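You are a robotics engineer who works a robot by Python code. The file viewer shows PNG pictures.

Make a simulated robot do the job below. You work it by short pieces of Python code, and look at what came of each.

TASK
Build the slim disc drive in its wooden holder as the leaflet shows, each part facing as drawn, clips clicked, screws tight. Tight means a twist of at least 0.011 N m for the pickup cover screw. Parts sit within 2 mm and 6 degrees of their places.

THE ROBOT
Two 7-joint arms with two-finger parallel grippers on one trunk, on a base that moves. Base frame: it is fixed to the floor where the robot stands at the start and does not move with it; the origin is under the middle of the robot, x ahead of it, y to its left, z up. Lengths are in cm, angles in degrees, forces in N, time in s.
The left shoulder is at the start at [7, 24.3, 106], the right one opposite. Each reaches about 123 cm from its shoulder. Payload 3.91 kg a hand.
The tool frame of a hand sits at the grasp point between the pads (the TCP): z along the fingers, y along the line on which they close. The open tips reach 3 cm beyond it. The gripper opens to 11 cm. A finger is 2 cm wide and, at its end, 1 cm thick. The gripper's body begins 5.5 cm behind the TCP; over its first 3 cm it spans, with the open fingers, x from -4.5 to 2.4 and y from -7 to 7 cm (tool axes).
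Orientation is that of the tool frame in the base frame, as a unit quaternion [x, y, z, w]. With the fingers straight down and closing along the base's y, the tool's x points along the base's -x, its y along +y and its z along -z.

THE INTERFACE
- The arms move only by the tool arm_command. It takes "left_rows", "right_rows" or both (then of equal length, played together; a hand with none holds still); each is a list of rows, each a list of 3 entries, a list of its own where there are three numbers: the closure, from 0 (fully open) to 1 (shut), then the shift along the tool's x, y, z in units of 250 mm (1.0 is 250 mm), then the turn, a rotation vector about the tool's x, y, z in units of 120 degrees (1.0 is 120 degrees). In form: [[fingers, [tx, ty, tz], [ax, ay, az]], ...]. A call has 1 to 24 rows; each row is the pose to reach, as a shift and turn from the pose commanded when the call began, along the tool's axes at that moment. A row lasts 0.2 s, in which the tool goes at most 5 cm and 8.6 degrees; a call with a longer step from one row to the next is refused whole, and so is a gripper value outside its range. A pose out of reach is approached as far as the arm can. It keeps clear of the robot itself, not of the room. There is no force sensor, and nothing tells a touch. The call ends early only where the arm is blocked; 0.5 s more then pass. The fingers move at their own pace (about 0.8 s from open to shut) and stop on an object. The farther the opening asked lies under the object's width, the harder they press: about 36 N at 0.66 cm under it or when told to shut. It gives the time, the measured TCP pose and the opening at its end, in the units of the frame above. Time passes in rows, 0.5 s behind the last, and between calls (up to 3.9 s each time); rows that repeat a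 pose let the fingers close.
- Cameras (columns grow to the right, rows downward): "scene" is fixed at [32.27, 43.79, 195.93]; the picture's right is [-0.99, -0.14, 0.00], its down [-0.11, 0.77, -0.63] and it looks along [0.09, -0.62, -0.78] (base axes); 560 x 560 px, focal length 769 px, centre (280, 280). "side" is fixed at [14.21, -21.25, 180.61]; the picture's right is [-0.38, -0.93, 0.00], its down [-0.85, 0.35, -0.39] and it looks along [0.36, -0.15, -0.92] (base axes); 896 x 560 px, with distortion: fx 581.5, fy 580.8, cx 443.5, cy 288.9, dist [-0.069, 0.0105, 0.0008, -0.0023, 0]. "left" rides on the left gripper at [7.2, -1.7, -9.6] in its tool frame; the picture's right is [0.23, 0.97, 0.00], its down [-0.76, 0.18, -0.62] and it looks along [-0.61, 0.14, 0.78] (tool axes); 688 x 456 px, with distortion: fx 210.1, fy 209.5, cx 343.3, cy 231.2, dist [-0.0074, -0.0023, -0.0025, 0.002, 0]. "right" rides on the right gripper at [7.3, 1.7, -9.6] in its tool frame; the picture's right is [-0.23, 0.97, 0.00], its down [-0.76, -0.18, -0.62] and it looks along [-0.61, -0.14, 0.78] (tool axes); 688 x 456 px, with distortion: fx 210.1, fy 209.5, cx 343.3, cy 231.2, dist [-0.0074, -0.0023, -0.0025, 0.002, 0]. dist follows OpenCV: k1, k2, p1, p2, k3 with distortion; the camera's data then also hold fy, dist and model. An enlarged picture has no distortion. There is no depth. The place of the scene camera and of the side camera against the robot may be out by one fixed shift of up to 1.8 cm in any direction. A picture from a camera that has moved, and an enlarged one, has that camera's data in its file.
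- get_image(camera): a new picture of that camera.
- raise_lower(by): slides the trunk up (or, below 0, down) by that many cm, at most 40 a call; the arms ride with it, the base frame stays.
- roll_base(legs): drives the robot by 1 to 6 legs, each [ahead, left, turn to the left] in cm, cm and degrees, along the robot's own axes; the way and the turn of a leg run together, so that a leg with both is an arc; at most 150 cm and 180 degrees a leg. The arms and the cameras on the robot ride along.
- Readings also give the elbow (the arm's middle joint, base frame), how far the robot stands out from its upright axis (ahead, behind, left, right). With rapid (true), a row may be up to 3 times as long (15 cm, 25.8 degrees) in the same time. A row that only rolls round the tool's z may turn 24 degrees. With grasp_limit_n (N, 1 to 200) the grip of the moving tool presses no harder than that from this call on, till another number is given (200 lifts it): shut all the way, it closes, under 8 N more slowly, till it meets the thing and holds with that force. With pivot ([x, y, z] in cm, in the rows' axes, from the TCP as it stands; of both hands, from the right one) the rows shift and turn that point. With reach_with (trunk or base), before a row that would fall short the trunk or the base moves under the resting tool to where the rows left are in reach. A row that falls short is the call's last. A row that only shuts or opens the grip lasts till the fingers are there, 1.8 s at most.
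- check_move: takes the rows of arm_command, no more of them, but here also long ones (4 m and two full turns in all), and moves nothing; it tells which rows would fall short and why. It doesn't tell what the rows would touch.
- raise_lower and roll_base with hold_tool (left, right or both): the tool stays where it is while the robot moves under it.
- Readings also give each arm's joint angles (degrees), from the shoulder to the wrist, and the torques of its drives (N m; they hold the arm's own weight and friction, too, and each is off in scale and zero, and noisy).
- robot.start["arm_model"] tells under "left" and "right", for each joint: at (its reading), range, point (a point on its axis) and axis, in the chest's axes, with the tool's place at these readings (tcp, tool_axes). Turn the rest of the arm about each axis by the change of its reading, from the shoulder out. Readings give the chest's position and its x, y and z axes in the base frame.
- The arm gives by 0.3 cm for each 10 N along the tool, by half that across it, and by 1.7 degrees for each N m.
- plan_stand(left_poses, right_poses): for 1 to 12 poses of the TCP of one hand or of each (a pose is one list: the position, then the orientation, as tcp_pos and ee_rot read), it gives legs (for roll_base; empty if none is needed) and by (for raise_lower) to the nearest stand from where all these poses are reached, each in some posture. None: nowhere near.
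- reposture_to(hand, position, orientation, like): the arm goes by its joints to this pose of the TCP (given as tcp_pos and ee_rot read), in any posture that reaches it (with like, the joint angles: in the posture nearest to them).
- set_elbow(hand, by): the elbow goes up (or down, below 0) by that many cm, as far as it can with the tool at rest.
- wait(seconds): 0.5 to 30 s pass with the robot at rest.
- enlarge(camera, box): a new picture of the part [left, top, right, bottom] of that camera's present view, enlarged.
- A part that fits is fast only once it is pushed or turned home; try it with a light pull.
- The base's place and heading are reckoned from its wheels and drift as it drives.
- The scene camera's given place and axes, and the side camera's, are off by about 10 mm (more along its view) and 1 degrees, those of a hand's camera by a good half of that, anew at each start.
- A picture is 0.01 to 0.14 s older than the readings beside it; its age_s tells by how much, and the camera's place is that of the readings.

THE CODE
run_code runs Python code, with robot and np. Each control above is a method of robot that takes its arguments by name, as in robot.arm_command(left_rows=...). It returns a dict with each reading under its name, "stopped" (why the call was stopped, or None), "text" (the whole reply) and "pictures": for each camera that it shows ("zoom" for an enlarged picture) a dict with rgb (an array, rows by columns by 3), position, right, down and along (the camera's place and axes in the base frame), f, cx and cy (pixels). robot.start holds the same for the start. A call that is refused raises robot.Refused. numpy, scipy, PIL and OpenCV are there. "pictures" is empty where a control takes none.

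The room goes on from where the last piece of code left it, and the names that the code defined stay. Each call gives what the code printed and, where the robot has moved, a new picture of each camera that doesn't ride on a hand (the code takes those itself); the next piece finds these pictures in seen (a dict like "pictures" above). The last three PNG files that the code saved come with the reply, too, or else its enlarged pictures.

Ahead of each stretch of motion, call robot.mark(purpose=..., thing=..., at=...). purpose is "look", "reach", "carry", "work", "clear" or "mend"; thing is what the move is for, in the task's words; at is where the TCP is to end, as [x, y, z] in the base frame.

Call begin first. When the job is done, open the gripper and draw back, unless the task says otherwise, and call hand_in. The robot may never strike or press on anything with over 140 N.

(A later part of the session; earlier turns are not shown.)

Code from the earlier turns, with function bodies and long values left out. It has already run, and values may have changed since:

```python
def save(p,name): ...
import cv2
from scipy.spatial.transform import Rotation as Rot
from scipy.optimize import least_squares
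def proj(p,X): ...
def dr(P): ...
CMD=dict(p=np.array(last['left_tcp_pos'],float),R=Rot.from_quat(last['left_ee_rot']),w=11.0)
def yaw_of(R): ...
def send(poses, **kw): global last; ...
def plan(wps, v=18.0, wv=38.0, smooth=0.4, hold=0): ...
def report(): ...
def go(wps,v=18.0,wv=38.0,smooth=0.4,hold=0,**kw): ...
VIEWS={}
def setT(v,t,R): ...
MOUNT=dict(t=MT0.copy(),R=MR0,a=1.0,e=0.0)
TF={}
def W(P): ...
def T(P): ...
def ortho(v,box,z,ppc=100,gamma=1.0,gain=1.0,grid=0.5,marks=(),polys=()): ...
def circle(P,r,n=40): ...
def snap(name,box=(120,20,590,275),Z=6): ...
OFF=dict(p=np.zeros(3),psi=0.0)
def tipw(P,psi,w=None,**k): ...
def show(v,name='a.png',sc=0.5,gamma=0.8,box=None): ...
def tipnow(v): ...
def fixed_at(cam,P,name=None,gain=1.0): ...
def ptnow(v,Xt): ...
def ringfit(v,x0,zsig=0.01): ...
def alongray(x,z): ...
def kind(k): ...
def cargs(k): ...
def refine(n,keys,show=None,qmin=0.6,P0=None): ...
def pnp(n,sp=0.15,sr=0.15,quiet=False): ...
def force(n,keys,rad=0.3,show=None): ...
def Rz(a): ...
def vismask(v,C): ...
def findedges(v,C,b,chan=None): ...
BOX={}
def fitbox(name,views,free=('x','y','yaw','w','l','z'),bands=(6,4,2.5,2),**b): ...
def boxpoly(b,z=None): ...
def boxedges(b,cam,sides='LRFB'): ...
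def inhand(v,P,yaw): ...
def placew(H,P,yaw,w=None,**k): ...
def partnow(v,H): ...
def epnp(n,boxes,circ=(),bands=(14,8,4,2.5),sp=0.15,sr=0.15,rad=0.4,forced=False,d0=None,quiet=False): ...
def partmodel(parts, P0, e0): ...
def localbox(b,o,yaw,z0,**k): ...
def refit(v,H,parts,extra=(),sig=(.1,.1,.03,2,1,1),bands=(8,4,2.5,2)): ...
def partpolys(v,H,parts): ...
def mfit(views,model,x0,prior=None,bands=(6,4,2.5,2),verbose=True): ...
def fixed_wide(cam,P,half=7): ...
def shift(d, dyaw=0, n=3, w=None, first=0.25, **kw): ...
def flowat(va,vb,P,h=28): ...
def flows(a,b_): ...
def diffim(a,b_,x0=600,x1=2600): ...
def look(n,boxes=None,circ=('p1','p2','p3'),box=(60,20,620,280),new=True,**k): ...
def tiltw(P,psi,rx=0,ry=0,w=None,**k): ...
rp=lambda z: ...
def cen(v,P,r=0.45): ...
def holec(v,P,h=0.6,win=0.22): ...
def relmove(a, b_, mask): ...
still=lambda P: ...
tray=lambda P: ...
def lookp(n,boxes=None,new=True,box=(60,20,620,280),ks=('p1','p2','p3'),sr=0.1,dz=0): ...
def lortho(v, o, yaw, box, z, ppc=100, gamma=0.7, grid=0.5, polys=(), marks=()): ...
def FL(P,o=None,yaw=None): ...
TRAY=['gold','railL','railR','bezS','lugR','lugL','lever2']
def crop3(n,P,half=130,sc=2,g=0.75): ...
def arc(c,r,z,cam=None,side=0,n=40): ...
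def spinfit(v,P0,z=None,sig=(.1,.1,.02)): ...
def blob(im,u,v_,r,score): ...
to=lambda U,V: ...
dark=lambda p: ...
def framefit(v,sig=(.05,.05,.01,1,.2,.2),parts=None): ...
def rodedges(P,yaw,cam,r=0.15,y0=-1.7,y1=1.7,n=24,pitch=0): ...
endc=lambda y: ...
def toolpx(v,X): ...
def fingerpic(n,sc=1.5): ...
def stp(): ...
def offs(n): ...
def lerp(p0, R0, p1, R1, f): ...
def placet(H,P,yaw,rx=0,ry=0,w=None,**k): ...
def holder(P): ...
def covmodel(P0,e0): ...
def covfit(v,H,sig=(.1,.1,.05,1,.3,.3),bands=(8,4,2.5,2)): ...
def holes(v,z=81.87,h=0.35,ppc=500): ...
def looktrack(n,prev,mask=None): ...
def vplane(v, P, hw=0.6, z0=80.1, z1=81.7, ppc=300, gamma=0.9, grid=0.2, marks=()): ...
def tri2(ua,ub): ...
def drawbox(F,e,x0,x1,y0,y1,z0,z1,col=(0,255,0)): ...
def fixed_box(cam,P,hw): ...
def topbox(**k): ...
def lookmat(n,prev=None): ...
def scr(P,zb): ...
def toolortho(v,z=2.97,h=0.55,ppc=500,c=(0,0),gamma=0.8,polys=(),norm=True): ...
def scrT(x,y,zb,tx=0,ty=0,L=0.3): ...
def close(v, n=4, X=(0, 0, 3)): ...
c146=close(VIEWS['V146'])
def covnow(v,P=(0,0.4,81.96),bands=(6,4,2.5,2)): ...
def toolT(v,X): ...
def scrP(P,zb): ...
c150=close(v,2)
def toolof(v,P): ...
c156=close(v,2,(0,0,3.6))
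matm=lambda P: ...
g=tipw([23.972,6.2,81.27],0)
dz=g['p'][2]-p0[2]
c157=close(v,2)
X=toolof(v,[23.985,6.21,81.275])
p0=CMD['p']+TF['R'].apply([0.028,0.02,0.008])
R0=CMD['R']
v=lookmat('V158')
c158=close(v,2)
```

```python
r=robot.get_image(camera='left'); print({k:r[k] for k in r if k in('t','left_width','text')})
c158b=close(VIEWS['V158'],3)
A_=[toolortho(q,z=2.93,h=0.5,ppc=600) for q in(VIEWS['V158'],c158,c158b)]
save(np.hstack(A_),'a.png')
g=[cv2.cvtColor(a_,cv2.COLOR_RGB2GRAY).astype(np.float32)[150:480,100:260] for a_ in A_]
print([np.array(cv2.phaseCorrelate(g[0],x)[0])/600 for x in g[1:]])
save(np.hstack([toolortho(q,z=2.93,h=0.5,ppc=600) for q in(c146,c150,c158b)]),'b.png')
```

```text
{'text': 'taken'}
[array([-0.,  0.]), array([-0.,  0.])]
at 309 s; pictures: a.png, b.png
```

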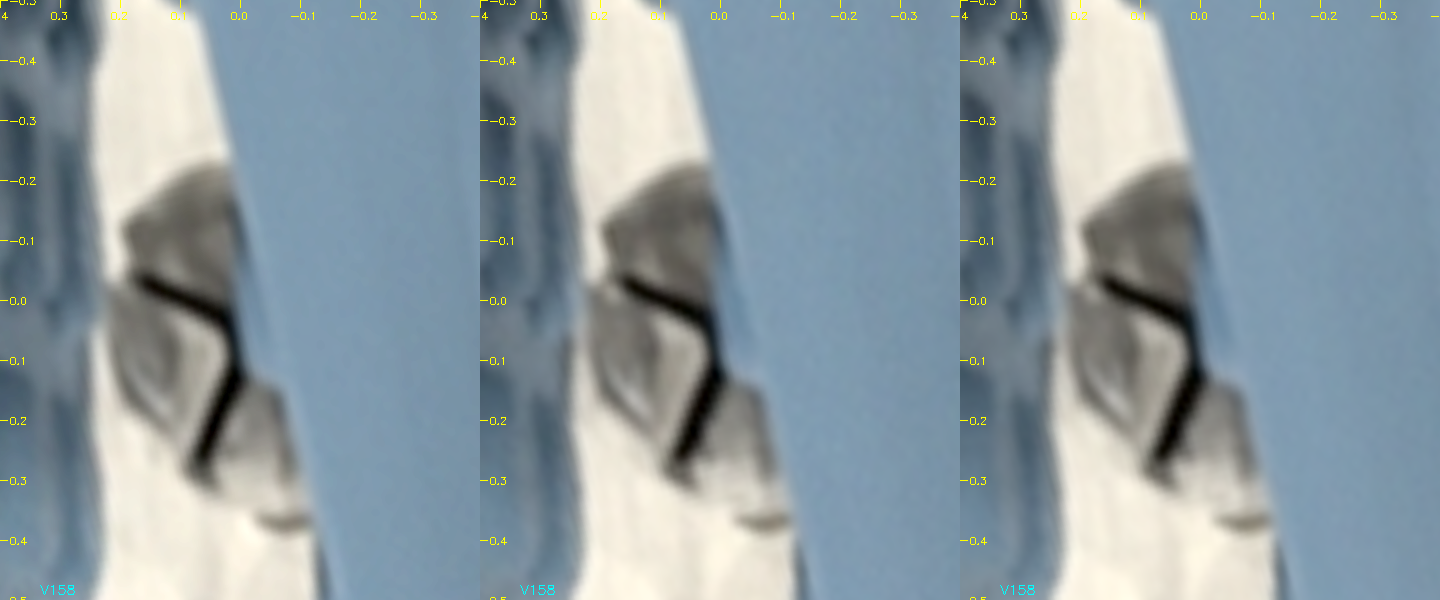

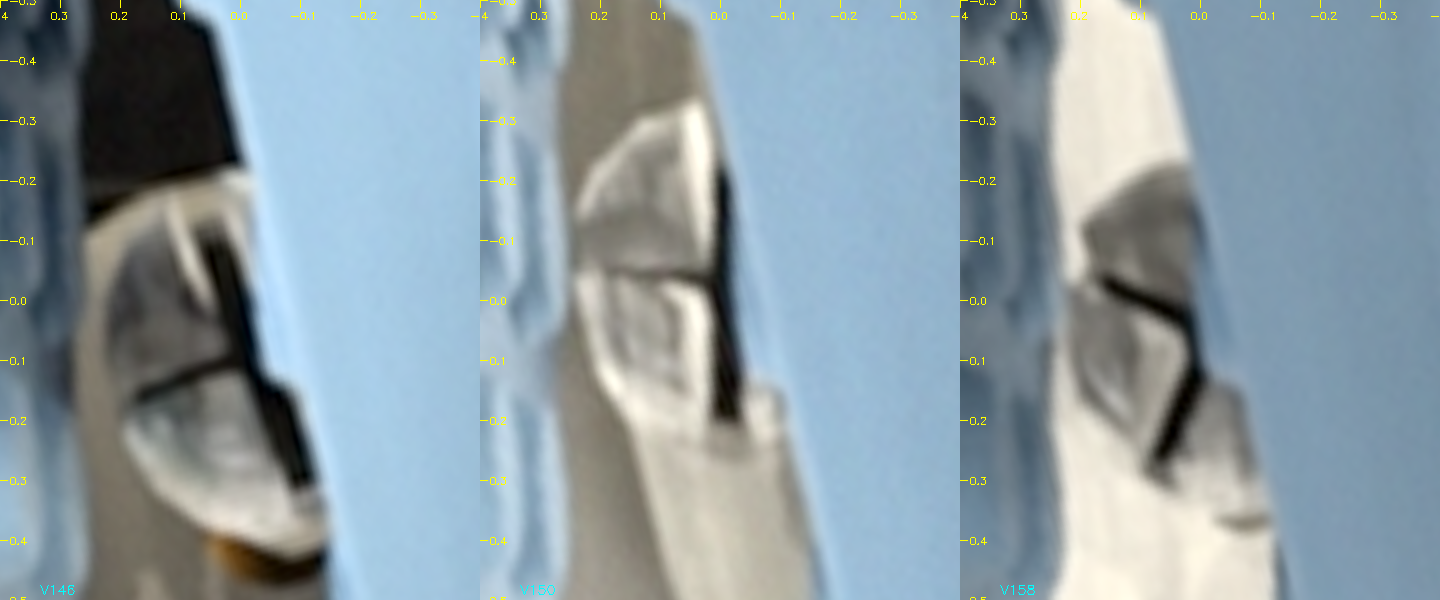

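```python
r=robot.get_image(camera='right')['pictures']['right']; P=VIEWS['V158']['tp']+[0,0,-3]
print(r['position'],T(r['position']),proj(r,P),(P-r['position'])@r['along'],np.linalg.norm(P-r['position']))
save(r['rgb'],'a.png')
save(fixed_at('side',tipnow(VIEWS['V158'])),'b.png'); save(fixed_at('scene',tipnow(VIEWS['V158'])),'c.png')
```

```text
[ 22.42 -81.29 134.03] [ 53.681   1.877 134.03 ] [498.681  70.219] 40.611507883285 59.322522276347364
at 309 s; pictures: a.png, b.png, c.png
```

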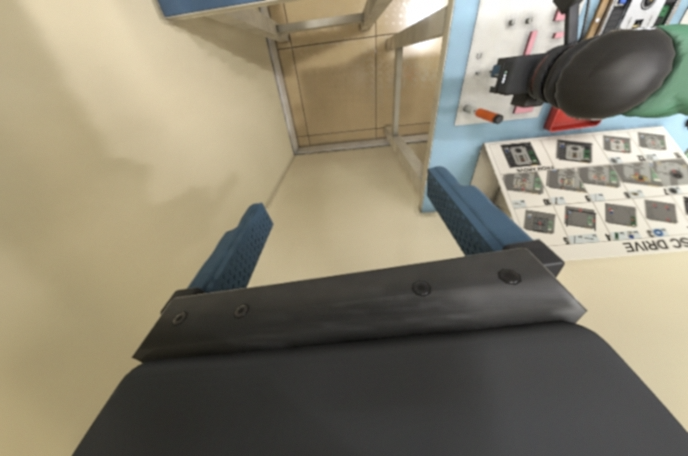

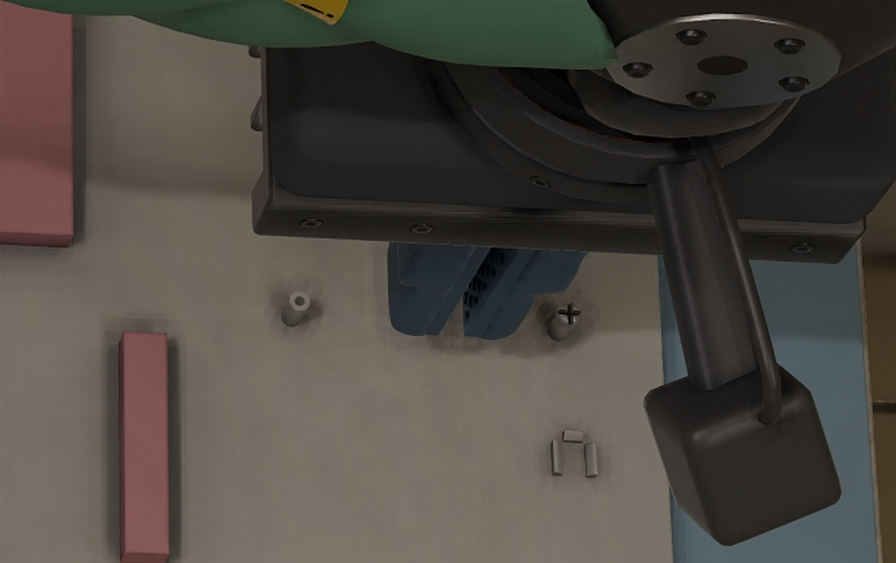

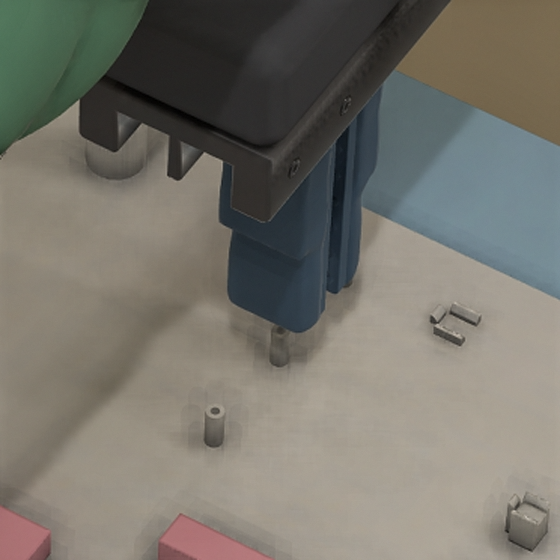

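```python
COVP=np.array([0.016,0.402,81.963])
def covcurves(cam,skip=()):
    out=covmodel(COVP,np.array([0.02,0,0]))(np.zeros(6),cam)
    hs_=out[-3:]; out=out[:-3]+[h for i,h in enumerate(hs_) if i not in skip]
    out.append(COVP+np.linspace([-2.3,-4.6,0],[2.3,-4.6,0],30))
    return out
def fitdrive(v,skip=(0,),d0=None,bands=(14,9,6,4,2.5,2),extra=(),quiet=False,wc=1.0):
    def apply(d):
        R=Rot.from_rotvec(np.radians(d[3:]))*v['R']; tip=v['tcp']+v['R'].apply([0,0,3])+d[:3]; p=tip-R.apply([0,0,3])
        setT(v,p+R.apply(MOUNT['t']),R*MOUNT['R']); v['tp'],v['tR']=p,R
    ct=v['cmd'][0]+v['cmd'][1].apply([0,0,3]); rt=v['tcp']+v['R'].apply([0,0,3])
    d=np.r_[0.7*(ct+TF['R'].apply(OFF['p'])-rt)+0.3*np.array([0,-0.05,-0.11]),-0.04,-0.06,0.02] if d0 is None else np.array(d0,float); r0=d[3:].copy()
    for it,b in enumerate(bands):
        apply(d); cam=T(v['position'])
        Cs=[W(C) for nm in TRAY for C in boxedges(BOX[nm],cam)]+[W(C) for C in covcurves(cam,skip)]+[W(C) for C in extra]
        Cs=[C for C in Cs if vismask(v,C).sum()>=3 and (b<=6 or np.ptp(C,axis=0).max()>0.8)]
        tg=[findedges(v,C,b) for C in Cs]; free=b<=4
        def f(x):
            dd=x if free else np.r_[x,r0]; apply(dd)
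            out=[w*((proj(v,C)-E)*nn).sum(1) for C,(E,nn,w) in zip(Cs,tg)]
            return np.concatenate(out+([np.tile((x[3:]-r0)/0.06/5,25)] if free else []))
        s=least_squares(f,d if free else d[:3],loss='cauchy',f_scale=max(0.7,b/5)); d=s.x if free else np.r_[s.x,r0]
    apply(d); r=s.fun[s.fun!=0]; v['d']=d
    if not quiet: print(v['name'],'n',len(r),'med %.2f'%np.median(np.abs(r)),'inl %.2f'%np.mean(np.abs(r)<1),'tip',tipnow(v),'psi %.2f'%(yaw_of(v['tR'])-TF['yaw']),'axis',TF['R'].inv().apply(v['tR'].apply([0,0,1]))[:2]*57.3,'off',tipnow(v)-T(ct),'rot',d[3:])
    return v
def lookd(n,skip=(0,),**k): return fitdrive(snap(n,(60,20,620,280)),skip,**k)
OFF['p']=np.array([-0.14,-0.08,0.05])
for n in('V146','V147','V148','V151'): print(tipnow(VIEWS[n]),end=' -> '); fitdrive(VIEWS[n])
v=VIEWS['V151']; save(ortho(v,(-6.5,-6.8,6.5,2),81.96,ppc=100,gamma=0.7,polys=[c for c in covcurves(T(v['position']))]),'a.png')
```

```text
[-2.454  4.372 82.522] -> V146 n 444 med 0.27 inl 0.87 tip [-2.462  4.377 82.514] psi 0.29 axis [ 0.04  -0.035] off [-0.122 -0.123  0.024] rot [-0.047 -0.063  0.089]
[-2.503  4.518 82.272] -> V147 n 432 med 0.19 inl 0.92 tip [-2.503  4.518 82.27 ] psi 0.22 axis [0.017 0.005] off [-0.128 -0.097  0.09 ] rot [-0.043 -0.11   0.02 ]
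[-2.383  4.49  82.897] -> V148 n 450 med 0.18 inl 0.93 tip [-2.383  4.489 82.899] psi 0.22 axis [-0.054 -0.071] off [-0.008 -0.126  0.019] rot [-0.058 -0.045  0.019]
[-2.627 -3.681 82.561] -> V151 n 392 med 0.27 inl 0.91 tip [-2.55  -3.78  82.618] psi 0.12 axis [-0.013  0.077] off [-0.185 -0.26   0.118] rot [-0.021 -0.075 -0.084]
at 309 s; pictures: a.png
```

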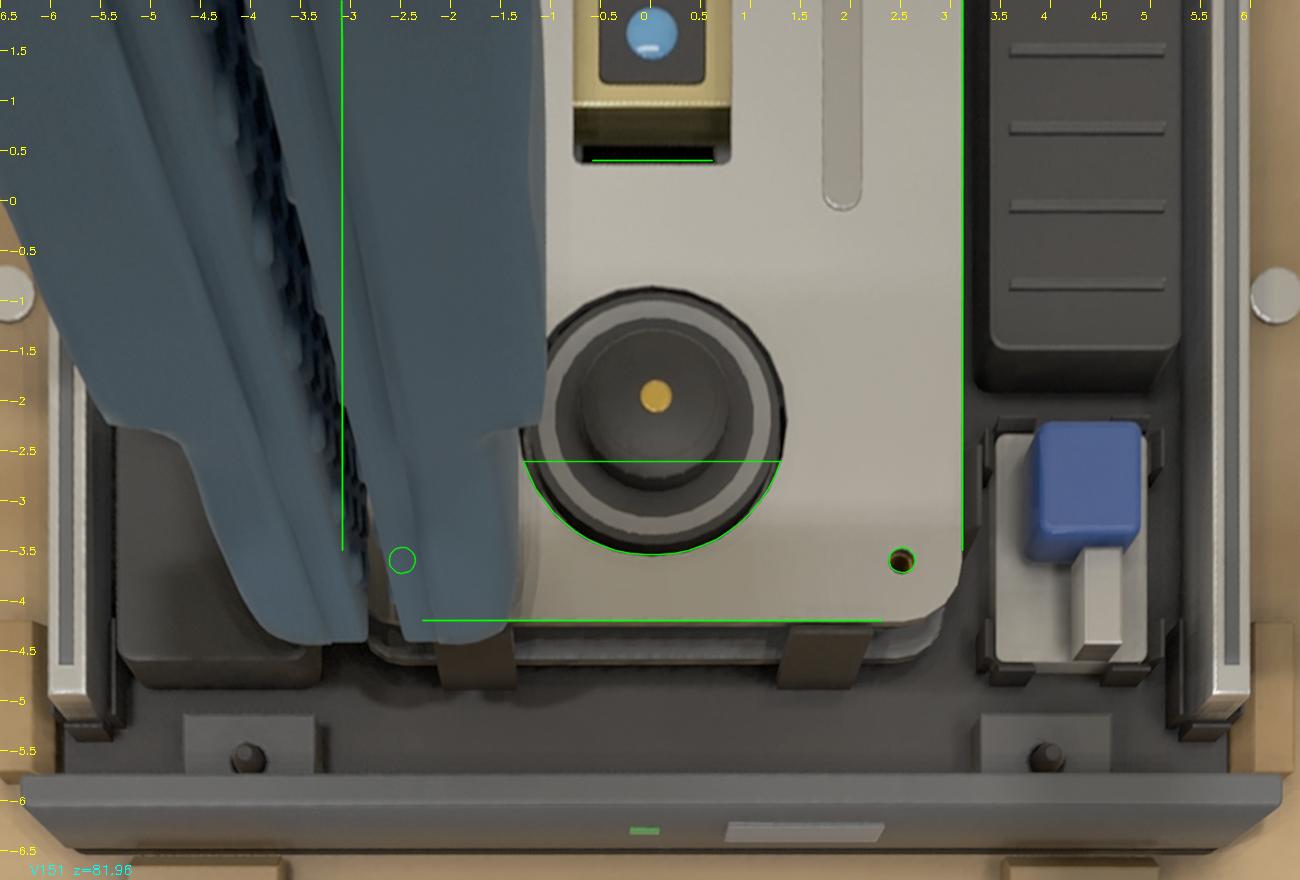

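```python
OFF['p']=np.array([-0.16,-0.17,0.08])
hov=tipw([-2.465,-3.68,82.58],0,v=6)
robot.mark(purpose='carry',thing='pickup cover screw',at=list(map(float,hov['p'])))
go([tipw([22.6,5.5,83.6],0,v=10),tipw([-1.7,-3.4,83.7],0),tipw([-2.44,-3.72,83.1],0,v=8),hov],hold=1)
v=lookd('V159'); c159=close(v,2); hs=covnow(v); print(hs)
hl=v['tR'].inv().apply(W(circle(hs[1],0.13))-v['tp'])
save(np.hstack([toolortho(c158b,z=2.93,h=0.6),toolortho(c159,z=2.93,h=0.6),toolortho(c159,z=2.93,h=0.6,polys=[hl]+scrT(0.085,-0.015,2.99,L=0.3))]),'a.png')
```

```text
t 311.6 tcp [ 41.26 -28.26  85.65] yaw -25.07 w 0.36 | meas-cmd [-0.192  0.103  0.15 ] rot [ 0.112 -0.025  0.204] | elbow [67.1, 14.35, 111.39] q [79.4, 15.3, -100.9, 121.1, -106.4, 83.8, -79.0] tq [52.07, -1.91, 27.07, 9.39, -0.26, 0.23, -0.27]
V159 n 389 med 0.26 inl 0.90 tip [-2.431 -3.621 82.574] psi 0.14 axis [-0.12   0.073] off [-0.126 -0.111  0.074] rot [-0.034 -0.093 -0.068]
  fit [ 0.019 -0.002 -0.    -0.072  0.02  -0.006] n 73 med 0.19
[[-2.476  4.401 81.96 ]
 [-2.486 -3.599 81.961]
 [ 2.514 -3.605 81.959]]
at 312 s; pictures: scene, side, a.png
```

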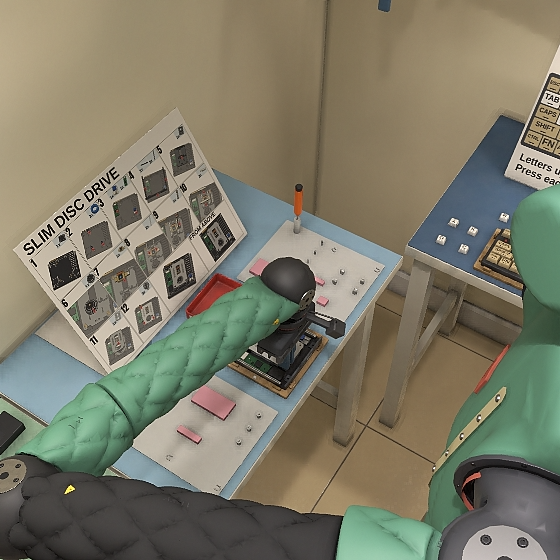

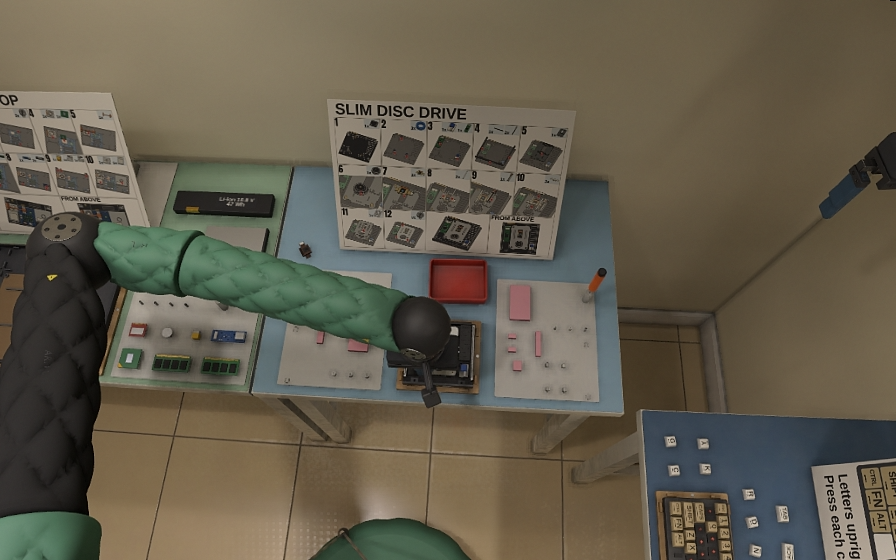

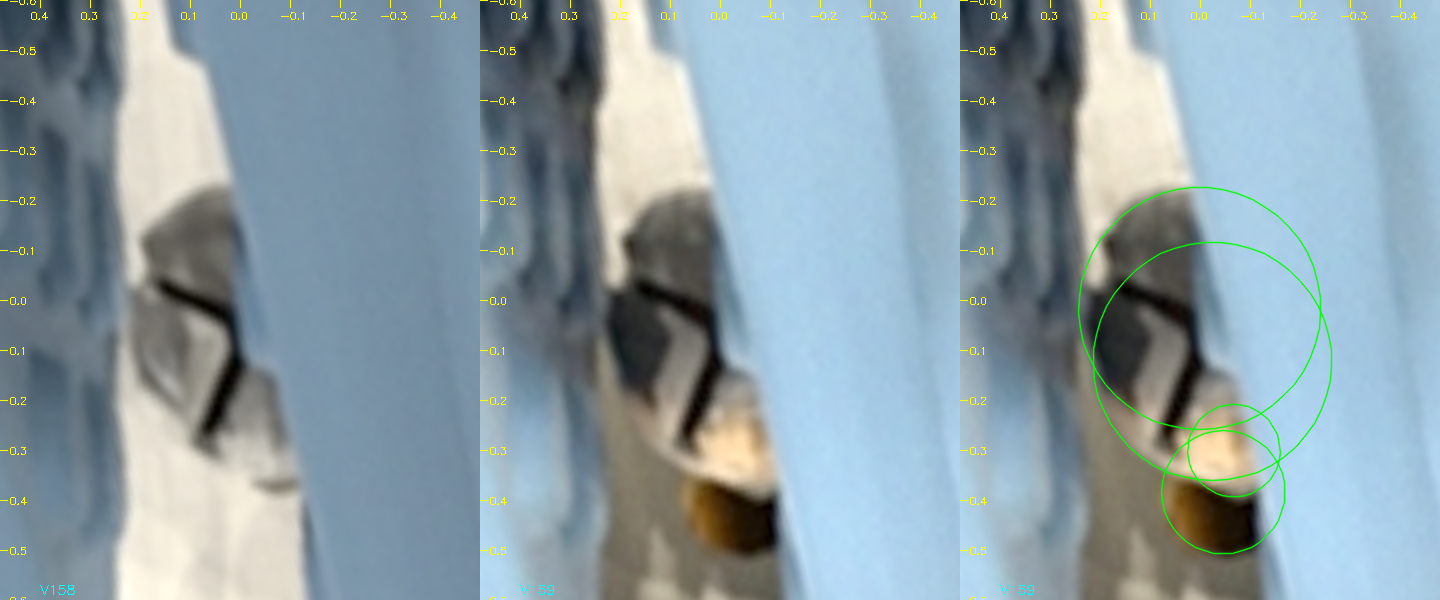

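```python
p0,R0=CMD['p'].copy(),CMD['R']
robot.mark(purpose='carry',thing='pickup cover screw',at=list(map(float,p0+TF['R'].apply([-0.06,0.115,-0.41]))))
send([(p0+TF['R'].apply(d),R0,0.1) for d in([-0.055,0.08,-0.17],[-0.06,0.115,-0.33],[-0.06,0.115,-0.41])]); report()
v=lookd('V160'); c160=close(v,2); hs=covnow(v); print(hs[1],'tip of screw',toolT(v,[0.085,-0.015,3.29]))
hl=v['tR'].inv().apply(W(circle(hs[1],0.13))-v['tp'])
save(np.hstack([toolortho(c159,z=2.93,h=0.6),toolortho(c160,z=2.93,h=0.6),toolortho(c160,z=2.93,h=0.6,polys=[hl]+scrT(0.085,-0.015,2.99,L=0.3))]),'a.png')
```

```text
t 312.3 tcp [ 41.49 -28.34  85.26] yaw -25.07 w 0.36 | meas-cmd [-0.091  0.018  0.17 ] rot [0.137 0.087 0.204] | elbow [66.97, 14.56, 111.27] q [79.2, 15.4, -101.1, 120.9, -106.6, 83.6, -79.1] tq [52.04, -2.35, 26.51, 8.94, -0.32, -0.08, -0.37]
V160 n 396 med 0.27 inl 0.94 tip [-2.471 -3.54  82.252] psi 0.10 axis [-0.1   -0.012] off [-0.106 -0.145  0.162] rot [-0.042 -0.119 -0.103]
  fit [ 0.019 -0.004 -0.001 -0.021  0.013 -0.001] n 74 med 0.18
[-2.483 -3.604 81.96 ] tip of screw [-2.456 -3.625 81.962]
at 312 s; pictures: scene, side, a.png
```

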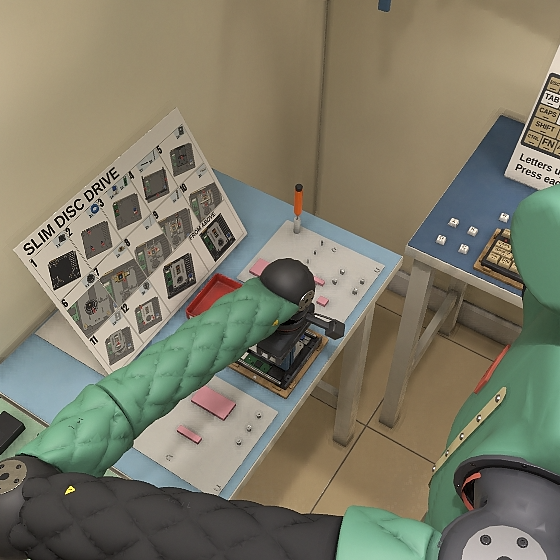

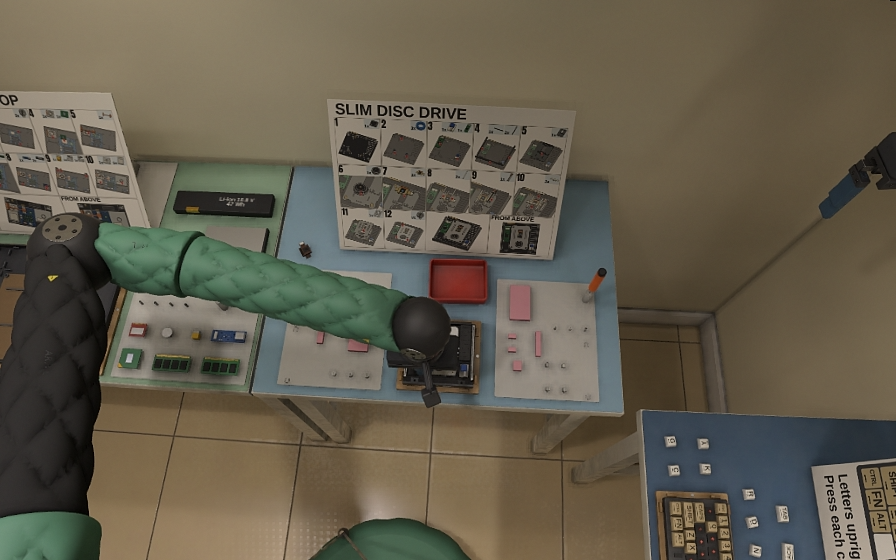

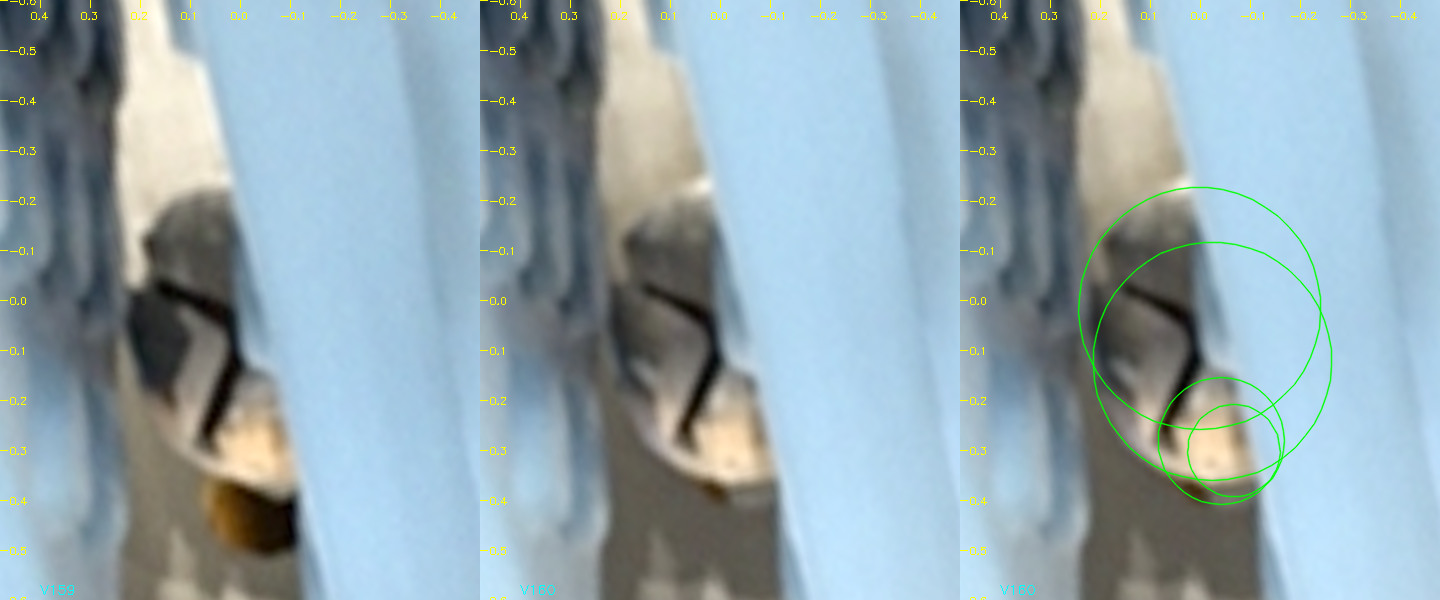

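```python
p0,R0=CMD['p'].copy(),CMD['R']
robot.mark(purpose='carry',thing='pickup cover screw',at=list(map(float,p0+TF['R'].apply([-0.025,0.055,-0.03]))))
send([(p0+TF['R'].apply(d),R0,0.1) for d in([-0.02,0.035,0.06],[-0.025,0.055,0.02],[-0.025,0.055,-0.03])]); report()
v=lookd('V161'); c161=close(v,2); hs=covnow(v); print(hs[1],'tip of screw',toolT(v,[0.1,-0.015,3.29]))
hl=v['tR'].inv().apply(W(circle(hs[1],0.13))-v['tp'])
save(np.hstack([toolortho(c160,z=2.93,h=0.6),toolortho(c161,z=2.93,h=0.6),toolortho(c161,z=2.93,h=0.6,polys=[hl]+scrT(0.085,-0.015,2.99,L=0.3))]),'a.png')
```

```text
t 313.2 tcp [ 41.55 -28.21  85.19] yaw -25.07 w 0.36 | meas-cmd [-0.092  0.149  0.13 ] rot [0.137 0.087 0.204] | elbow [67.03, 14.68, 111.24] q [79.1, 15.4, -101.1, 120.8, -106.6, 83.5, -79.3] tq [51.48, -0.91, 26.68, 9.37, -0.87, 0.18, -0.33]
V161 n 385 med 0.24 inl 0.89 tip [-2.509 -3.511 82.161] psi 0.12 axis [-0.104 -0.05 ] off [-0.119 -0.171  0.101] rot [-0.022 -0.086 -0.08 ]
  fit [ 0.02  -0.003 -0.    -0.046  0.005  0.002] n 75 med 0.2
[-2.484 -3.601 81.96 ] tip of screw [-2.494 -3.611 81.871]
at 313 s; pictures: scene, side, a.png
```

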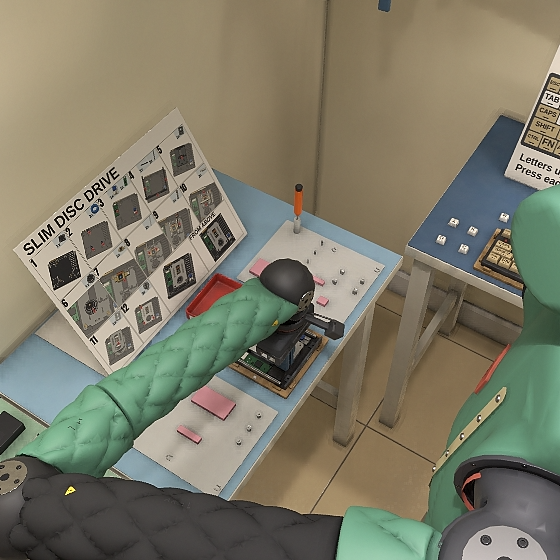

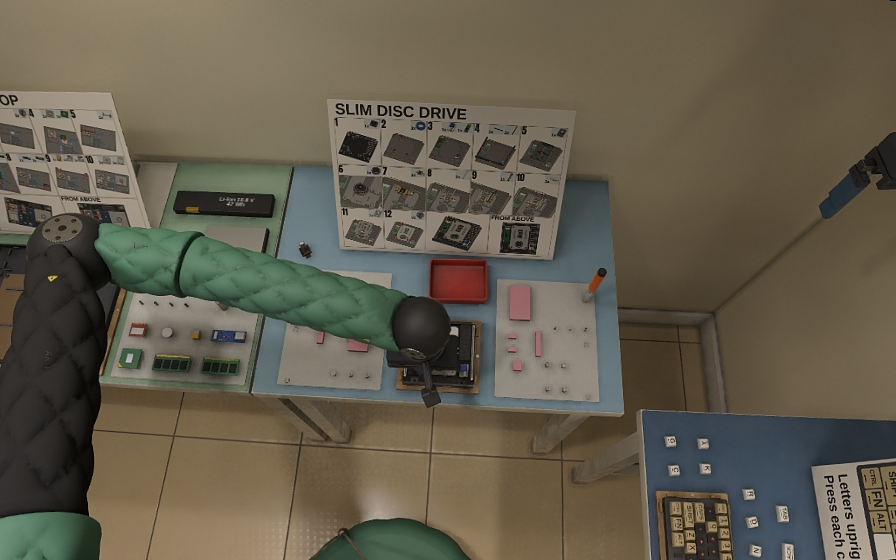

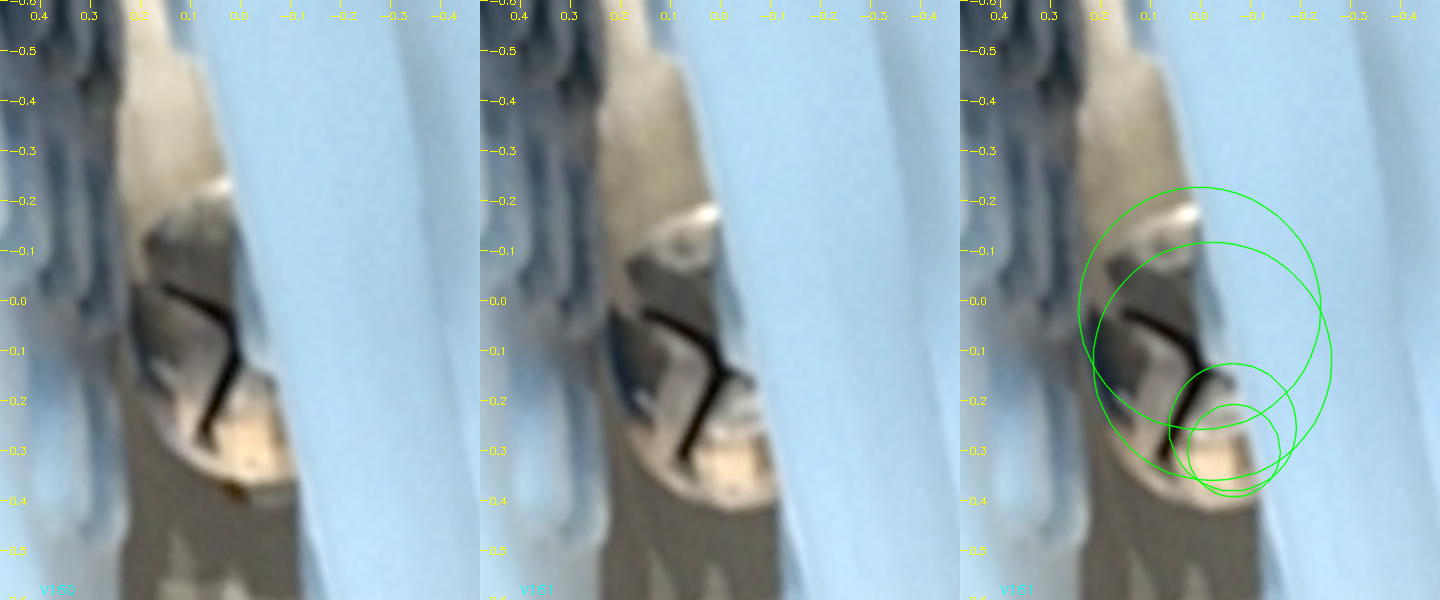

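```python
p0,R0=CMD['p'].copy(),CMD['R']
robot.mark(purpose='clear',thing='pickup cover screw',at=list(map(float,p0+[0,0,1.2])))
send([(p0,R0,1.0),(p0+[0,0,0.15],R0,1.0)])
OFF['p']=np.array([-0.09,-0.05,0.0])
hov=tipw([26.78,6.2,81.7],0,1.0,v=6)
rows=plan([dict(p=p0+[0,0,1.3],R=R0,v=8),tipw([25.4,5.4,83.6],0),tipw([26.7,6.05,82.5],0,v=10),hov],18,38,0.4,1)
send(rows[:2])
robot.mark(purpose='reach',thing='pickup cover screw',at=list(map(float,hov['p'])))
send(rows[2:]); report()
v=lookmat('V162'); c162=close(v,2,(0,0,3.4)); X=toolof(v,[26.795,6.195,81.275]); print(X)
save(toolortho(c162,z=X[2]-0.055,h=0.8,polys=scrT(*X,L=0.3)),'a.png'); save(fixed_at('side',[-1,0.4,82]),'b.png')
r=robot.enlarge(camera='right',box=[440,45,555,121])['pictures']['zoom']; save(r['rgb'],'c.png')
```

```text
t 317.7 tcp [ 37.68 -58.8   84.72] yaw -25.07 w 0.92 | meas-cmd [-0.141  0.112  0.02 ] rot [0.249 0.062 0.204] | elbow [55.83, -11.91, 110.27] q [77.4, -15.4, -97.5, 81.0, -101.7, 83.9, -88.9] tq [52.3, -6.41, 28.14, 8.09, -0.53, 0.17, -0.36]
V162 {'matR': [0.8, 0.3], 'bS': [0.4, 0.5, 0.7, 0.0], 'bC2': [0.5, 0.5, 0.5, 0.3], 'bP': [0.2, 0.2, 0.2, 0.2]} sd 0.015
  tip [26.857  6.163 81.639] psi 0.13 axis [-0.31  -0.144] tip-cmdtip [-0.013 -0.087 -0.061] true-read [ 0.044  0.096 -0.081] [ 0.093 -0.064 -0.078]
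[-0.033  0.06   3.364]
at 318 s; pictures: scene, side, a.png, b.png, c.png
```

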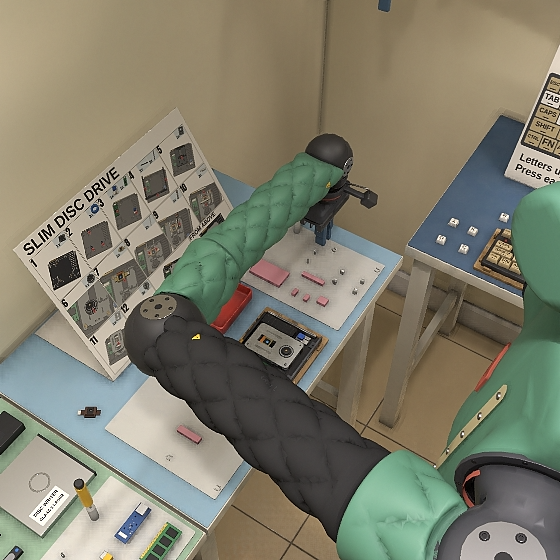

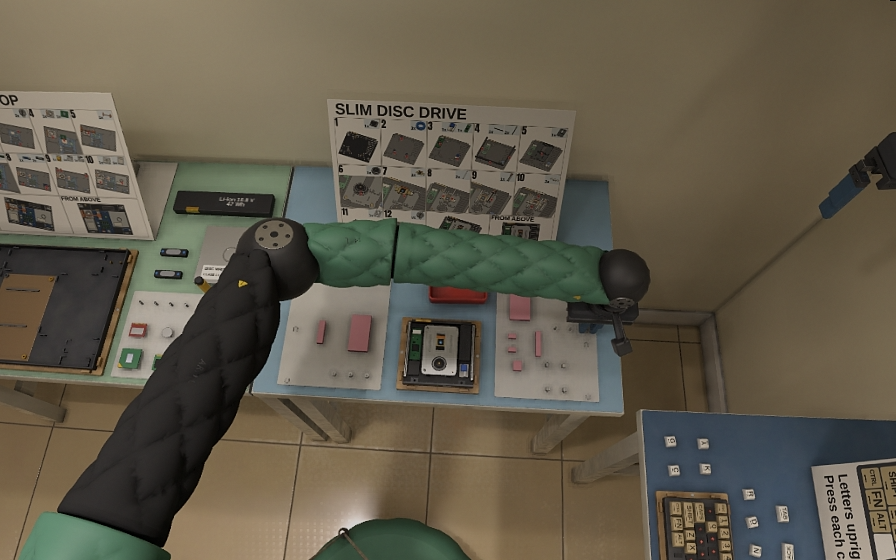

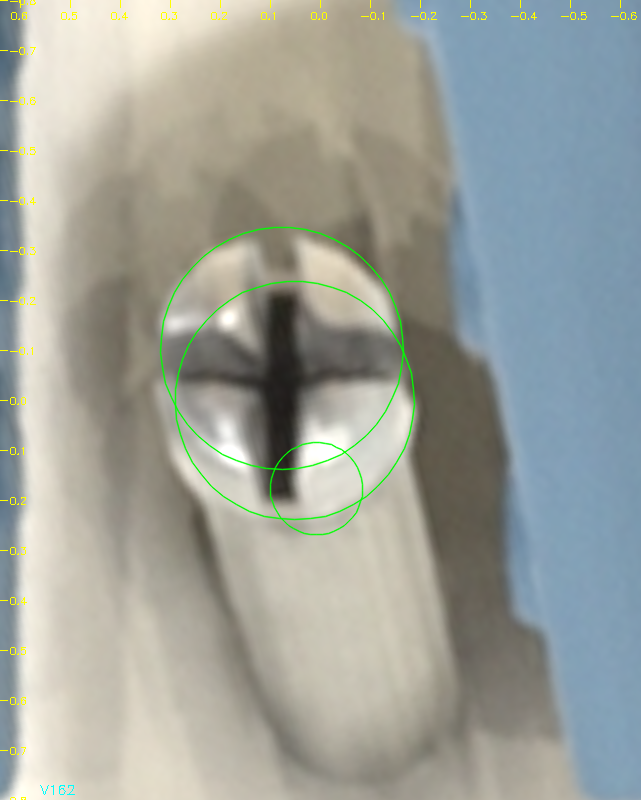

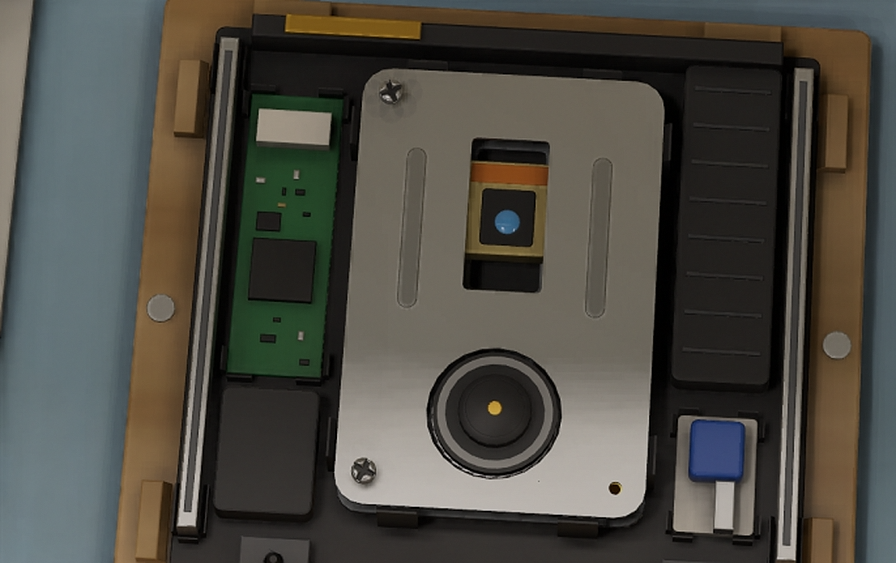

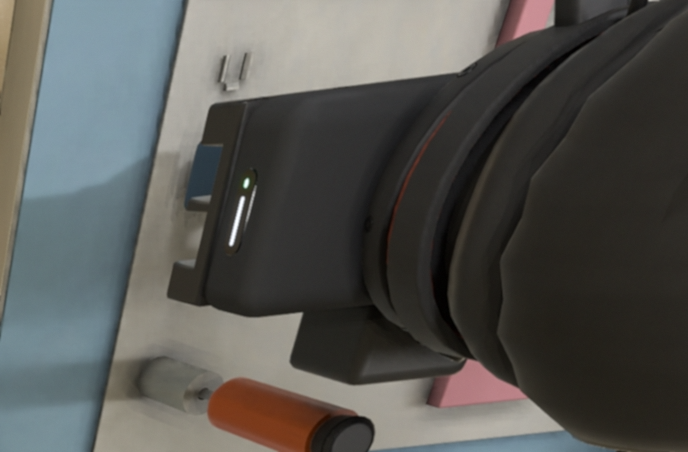

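```python
d=np.array([-0.057,0.022,-0.395]); p0=CMD['p'].copy(); R0=CMD['R']
robot.mark(purpose='reach',thing='pickup cover screw',at=list(map(float,p0+TF['R'].apply(d))))
send([(p0+TF['R'].apply([d[0],d[1],d[2]*f]),R0,1.0) for f in(0.4,0.85,1)]); report()
v=lookmat('V163'); c163=close(v,2); X=toolof(v,[26.79,6.19,81.275]); print(X, relmove('V162','V163',matm))
save(toolortho(c163,z=X[2]-0.055,h=0.8,polys=scrT(*X,L=0.3)),'a.png')
```

```text
t 318.5 tcp [ 37.96 -58.87  84.44] yaw -25.07 w 0.92 | meas-cmd [0.094 0.    0.135] rot [0.249 0.062 0.204] | elbow [55.76, -11.8, 110.28] q [77.3, -15.3, -97.7, 80.9, -101.8, 83.7, -89.0] tq [54.37, -8.65, 30.08, 8.42, -0.26, 0.15, -0.48]
V163 {'matR': [0.7, 0.4], 'bS': [0.5, 0.4, 0.7, 0.2], 'bC2': [0.5, 0.5, 0.5, 0.3], 'bP': [0.0, 0.2, 0.2, 0.2]} sd 0.014
  tip [26.755  6.257 81.332] psi 0.15 axis [-0.3   -0.127] tip-cmdtip [-0.058 -0.015  0.027] true-read [-0.002 -0.094 -0.108] [ 0.077 -0.075 -0.056]
[ 0.067 -0.035  3.057] (array([-0.104,  0.094, -0.311]), array([ 0.071, -0.033,  0.01 ]), 112, 0.27454629044461853)
at 318 s; pictures: scene, side, a.png
```

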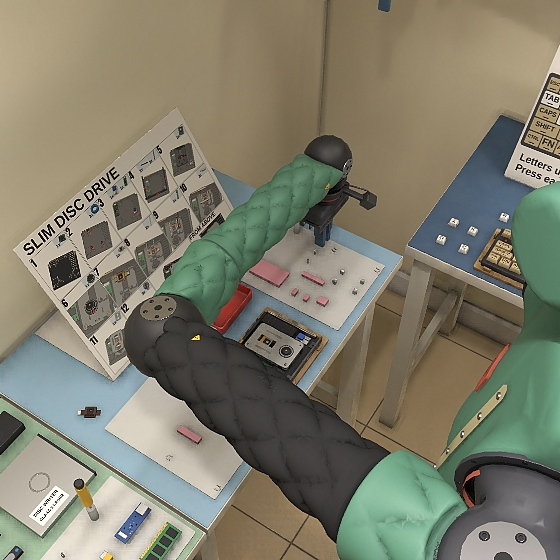

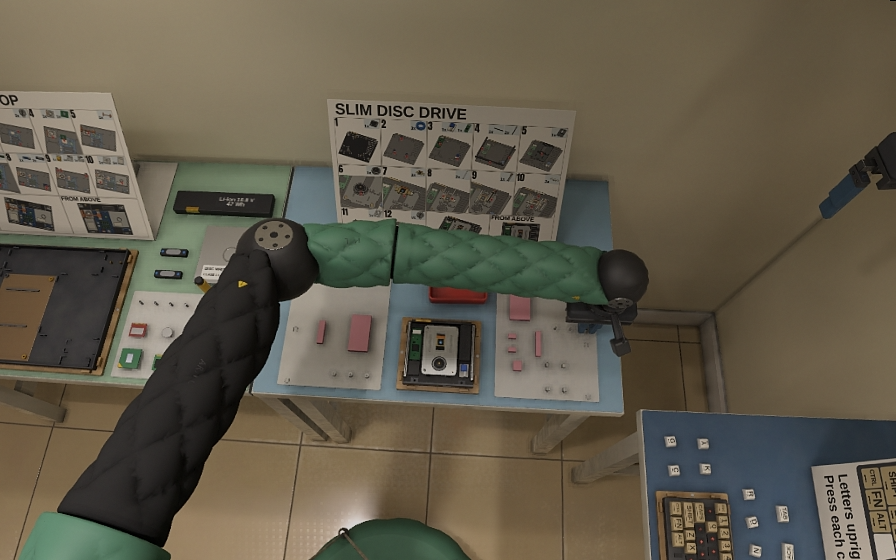

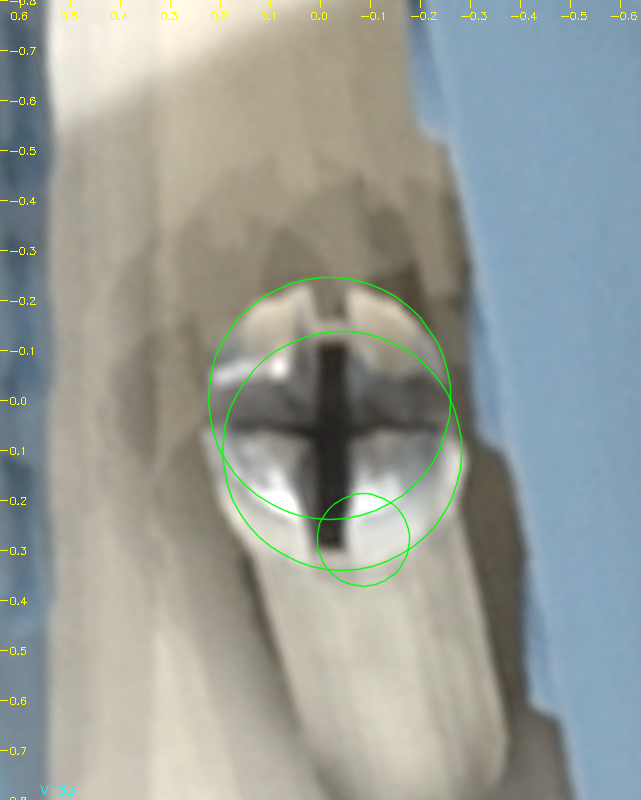

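```python
p0=CMD['p']+TF['R'].apply([0.008,-0.01,-0.058]); R0=CMD['R']
robot.mark(purpose='reach',thing='pickup cover screw',at=list(map(float,p0)))
rows=[(p0,R0,1.0),(p0,R0,0.1),(p0+[0,0,1.2],R0,0.1),(p0+[0,0,1.6],R0,0.1)]
send(rows); report()
v=lookmat('V164'); c164=close(v,2)
save(np.hstack([toolortho(c164,z=2.93,h=0.7),toolortho(c164,z=2.93,h=0.7,polys=scrT(0.05,-0.015,2.99,L=0.3))]),'a.png')
```

```text
t 319.8 tcp [ 37.88 -58.84  85.99] yaw -25.07 w 0.01 | meas-cmd [0.027 0.033 0.143] rot [-0.087  0.137  0.204] | elbow [56.27, -11.66, 111.09] q [78.1, -15.1, -96.9, 81.7, -101.2, 84.2, -88.7] tq [52.25, -7.44, 27.17, 6.64, -0.16, 0.21, -0.35]
V164 {'matR': [0.5, 0.2], 'bS': [0.3, 0.4, 0.6, 0.1], 'bC2': [0.4, 0.4, 0.5, 0.5], 'bP': [0.2, 0.2, 0.2, 0.2]} sd 0.016
  tip [26.703  6.271 82.797] psi 0.15 axis [-0.08  -0.067] tip-cmdtip [-0.118  0.009 -0.05 ] true-read [-0.072  0.002 -0.193] [ 0.188 -0.11  -0.05 ]
at 320 s; pictures: scene, side, a.png
```

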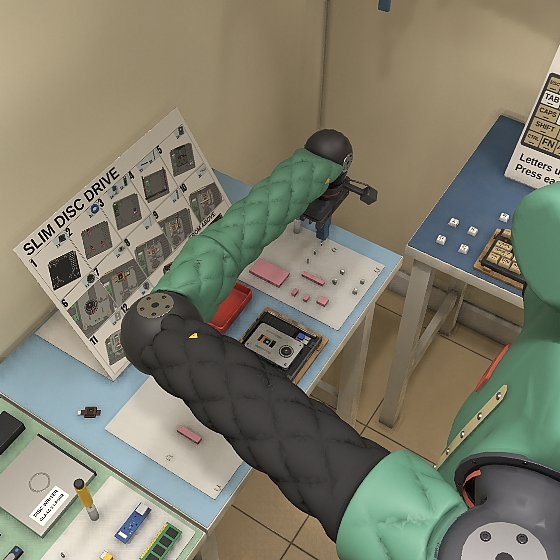

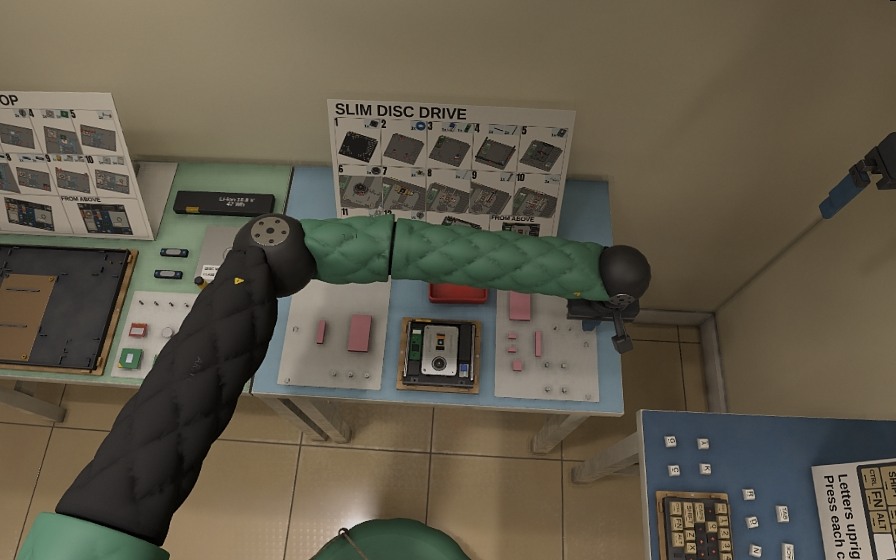

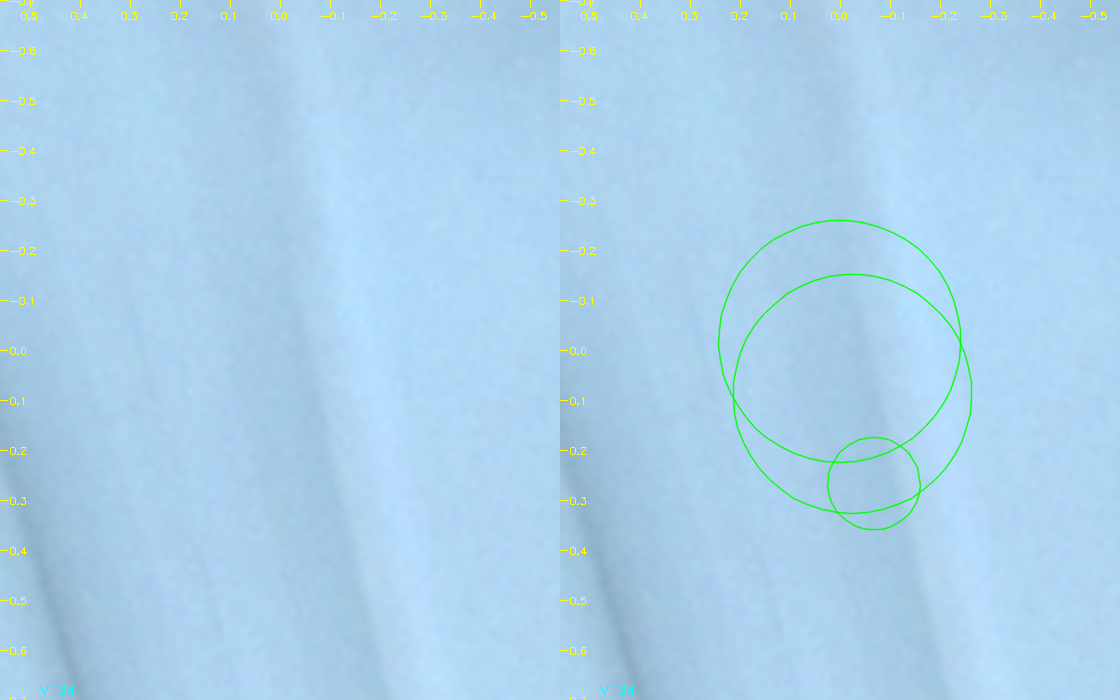

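```python
save(fixed_at('scene',[26,6.2,81.3]),'a.png'); show(VIEWS['V164'],'b.png',sc=0.45); save(fixed_wide('side',[23,2,81]),'c.png')
```

```text
at 320 s; pictures: a.png, b.png, c.png
```

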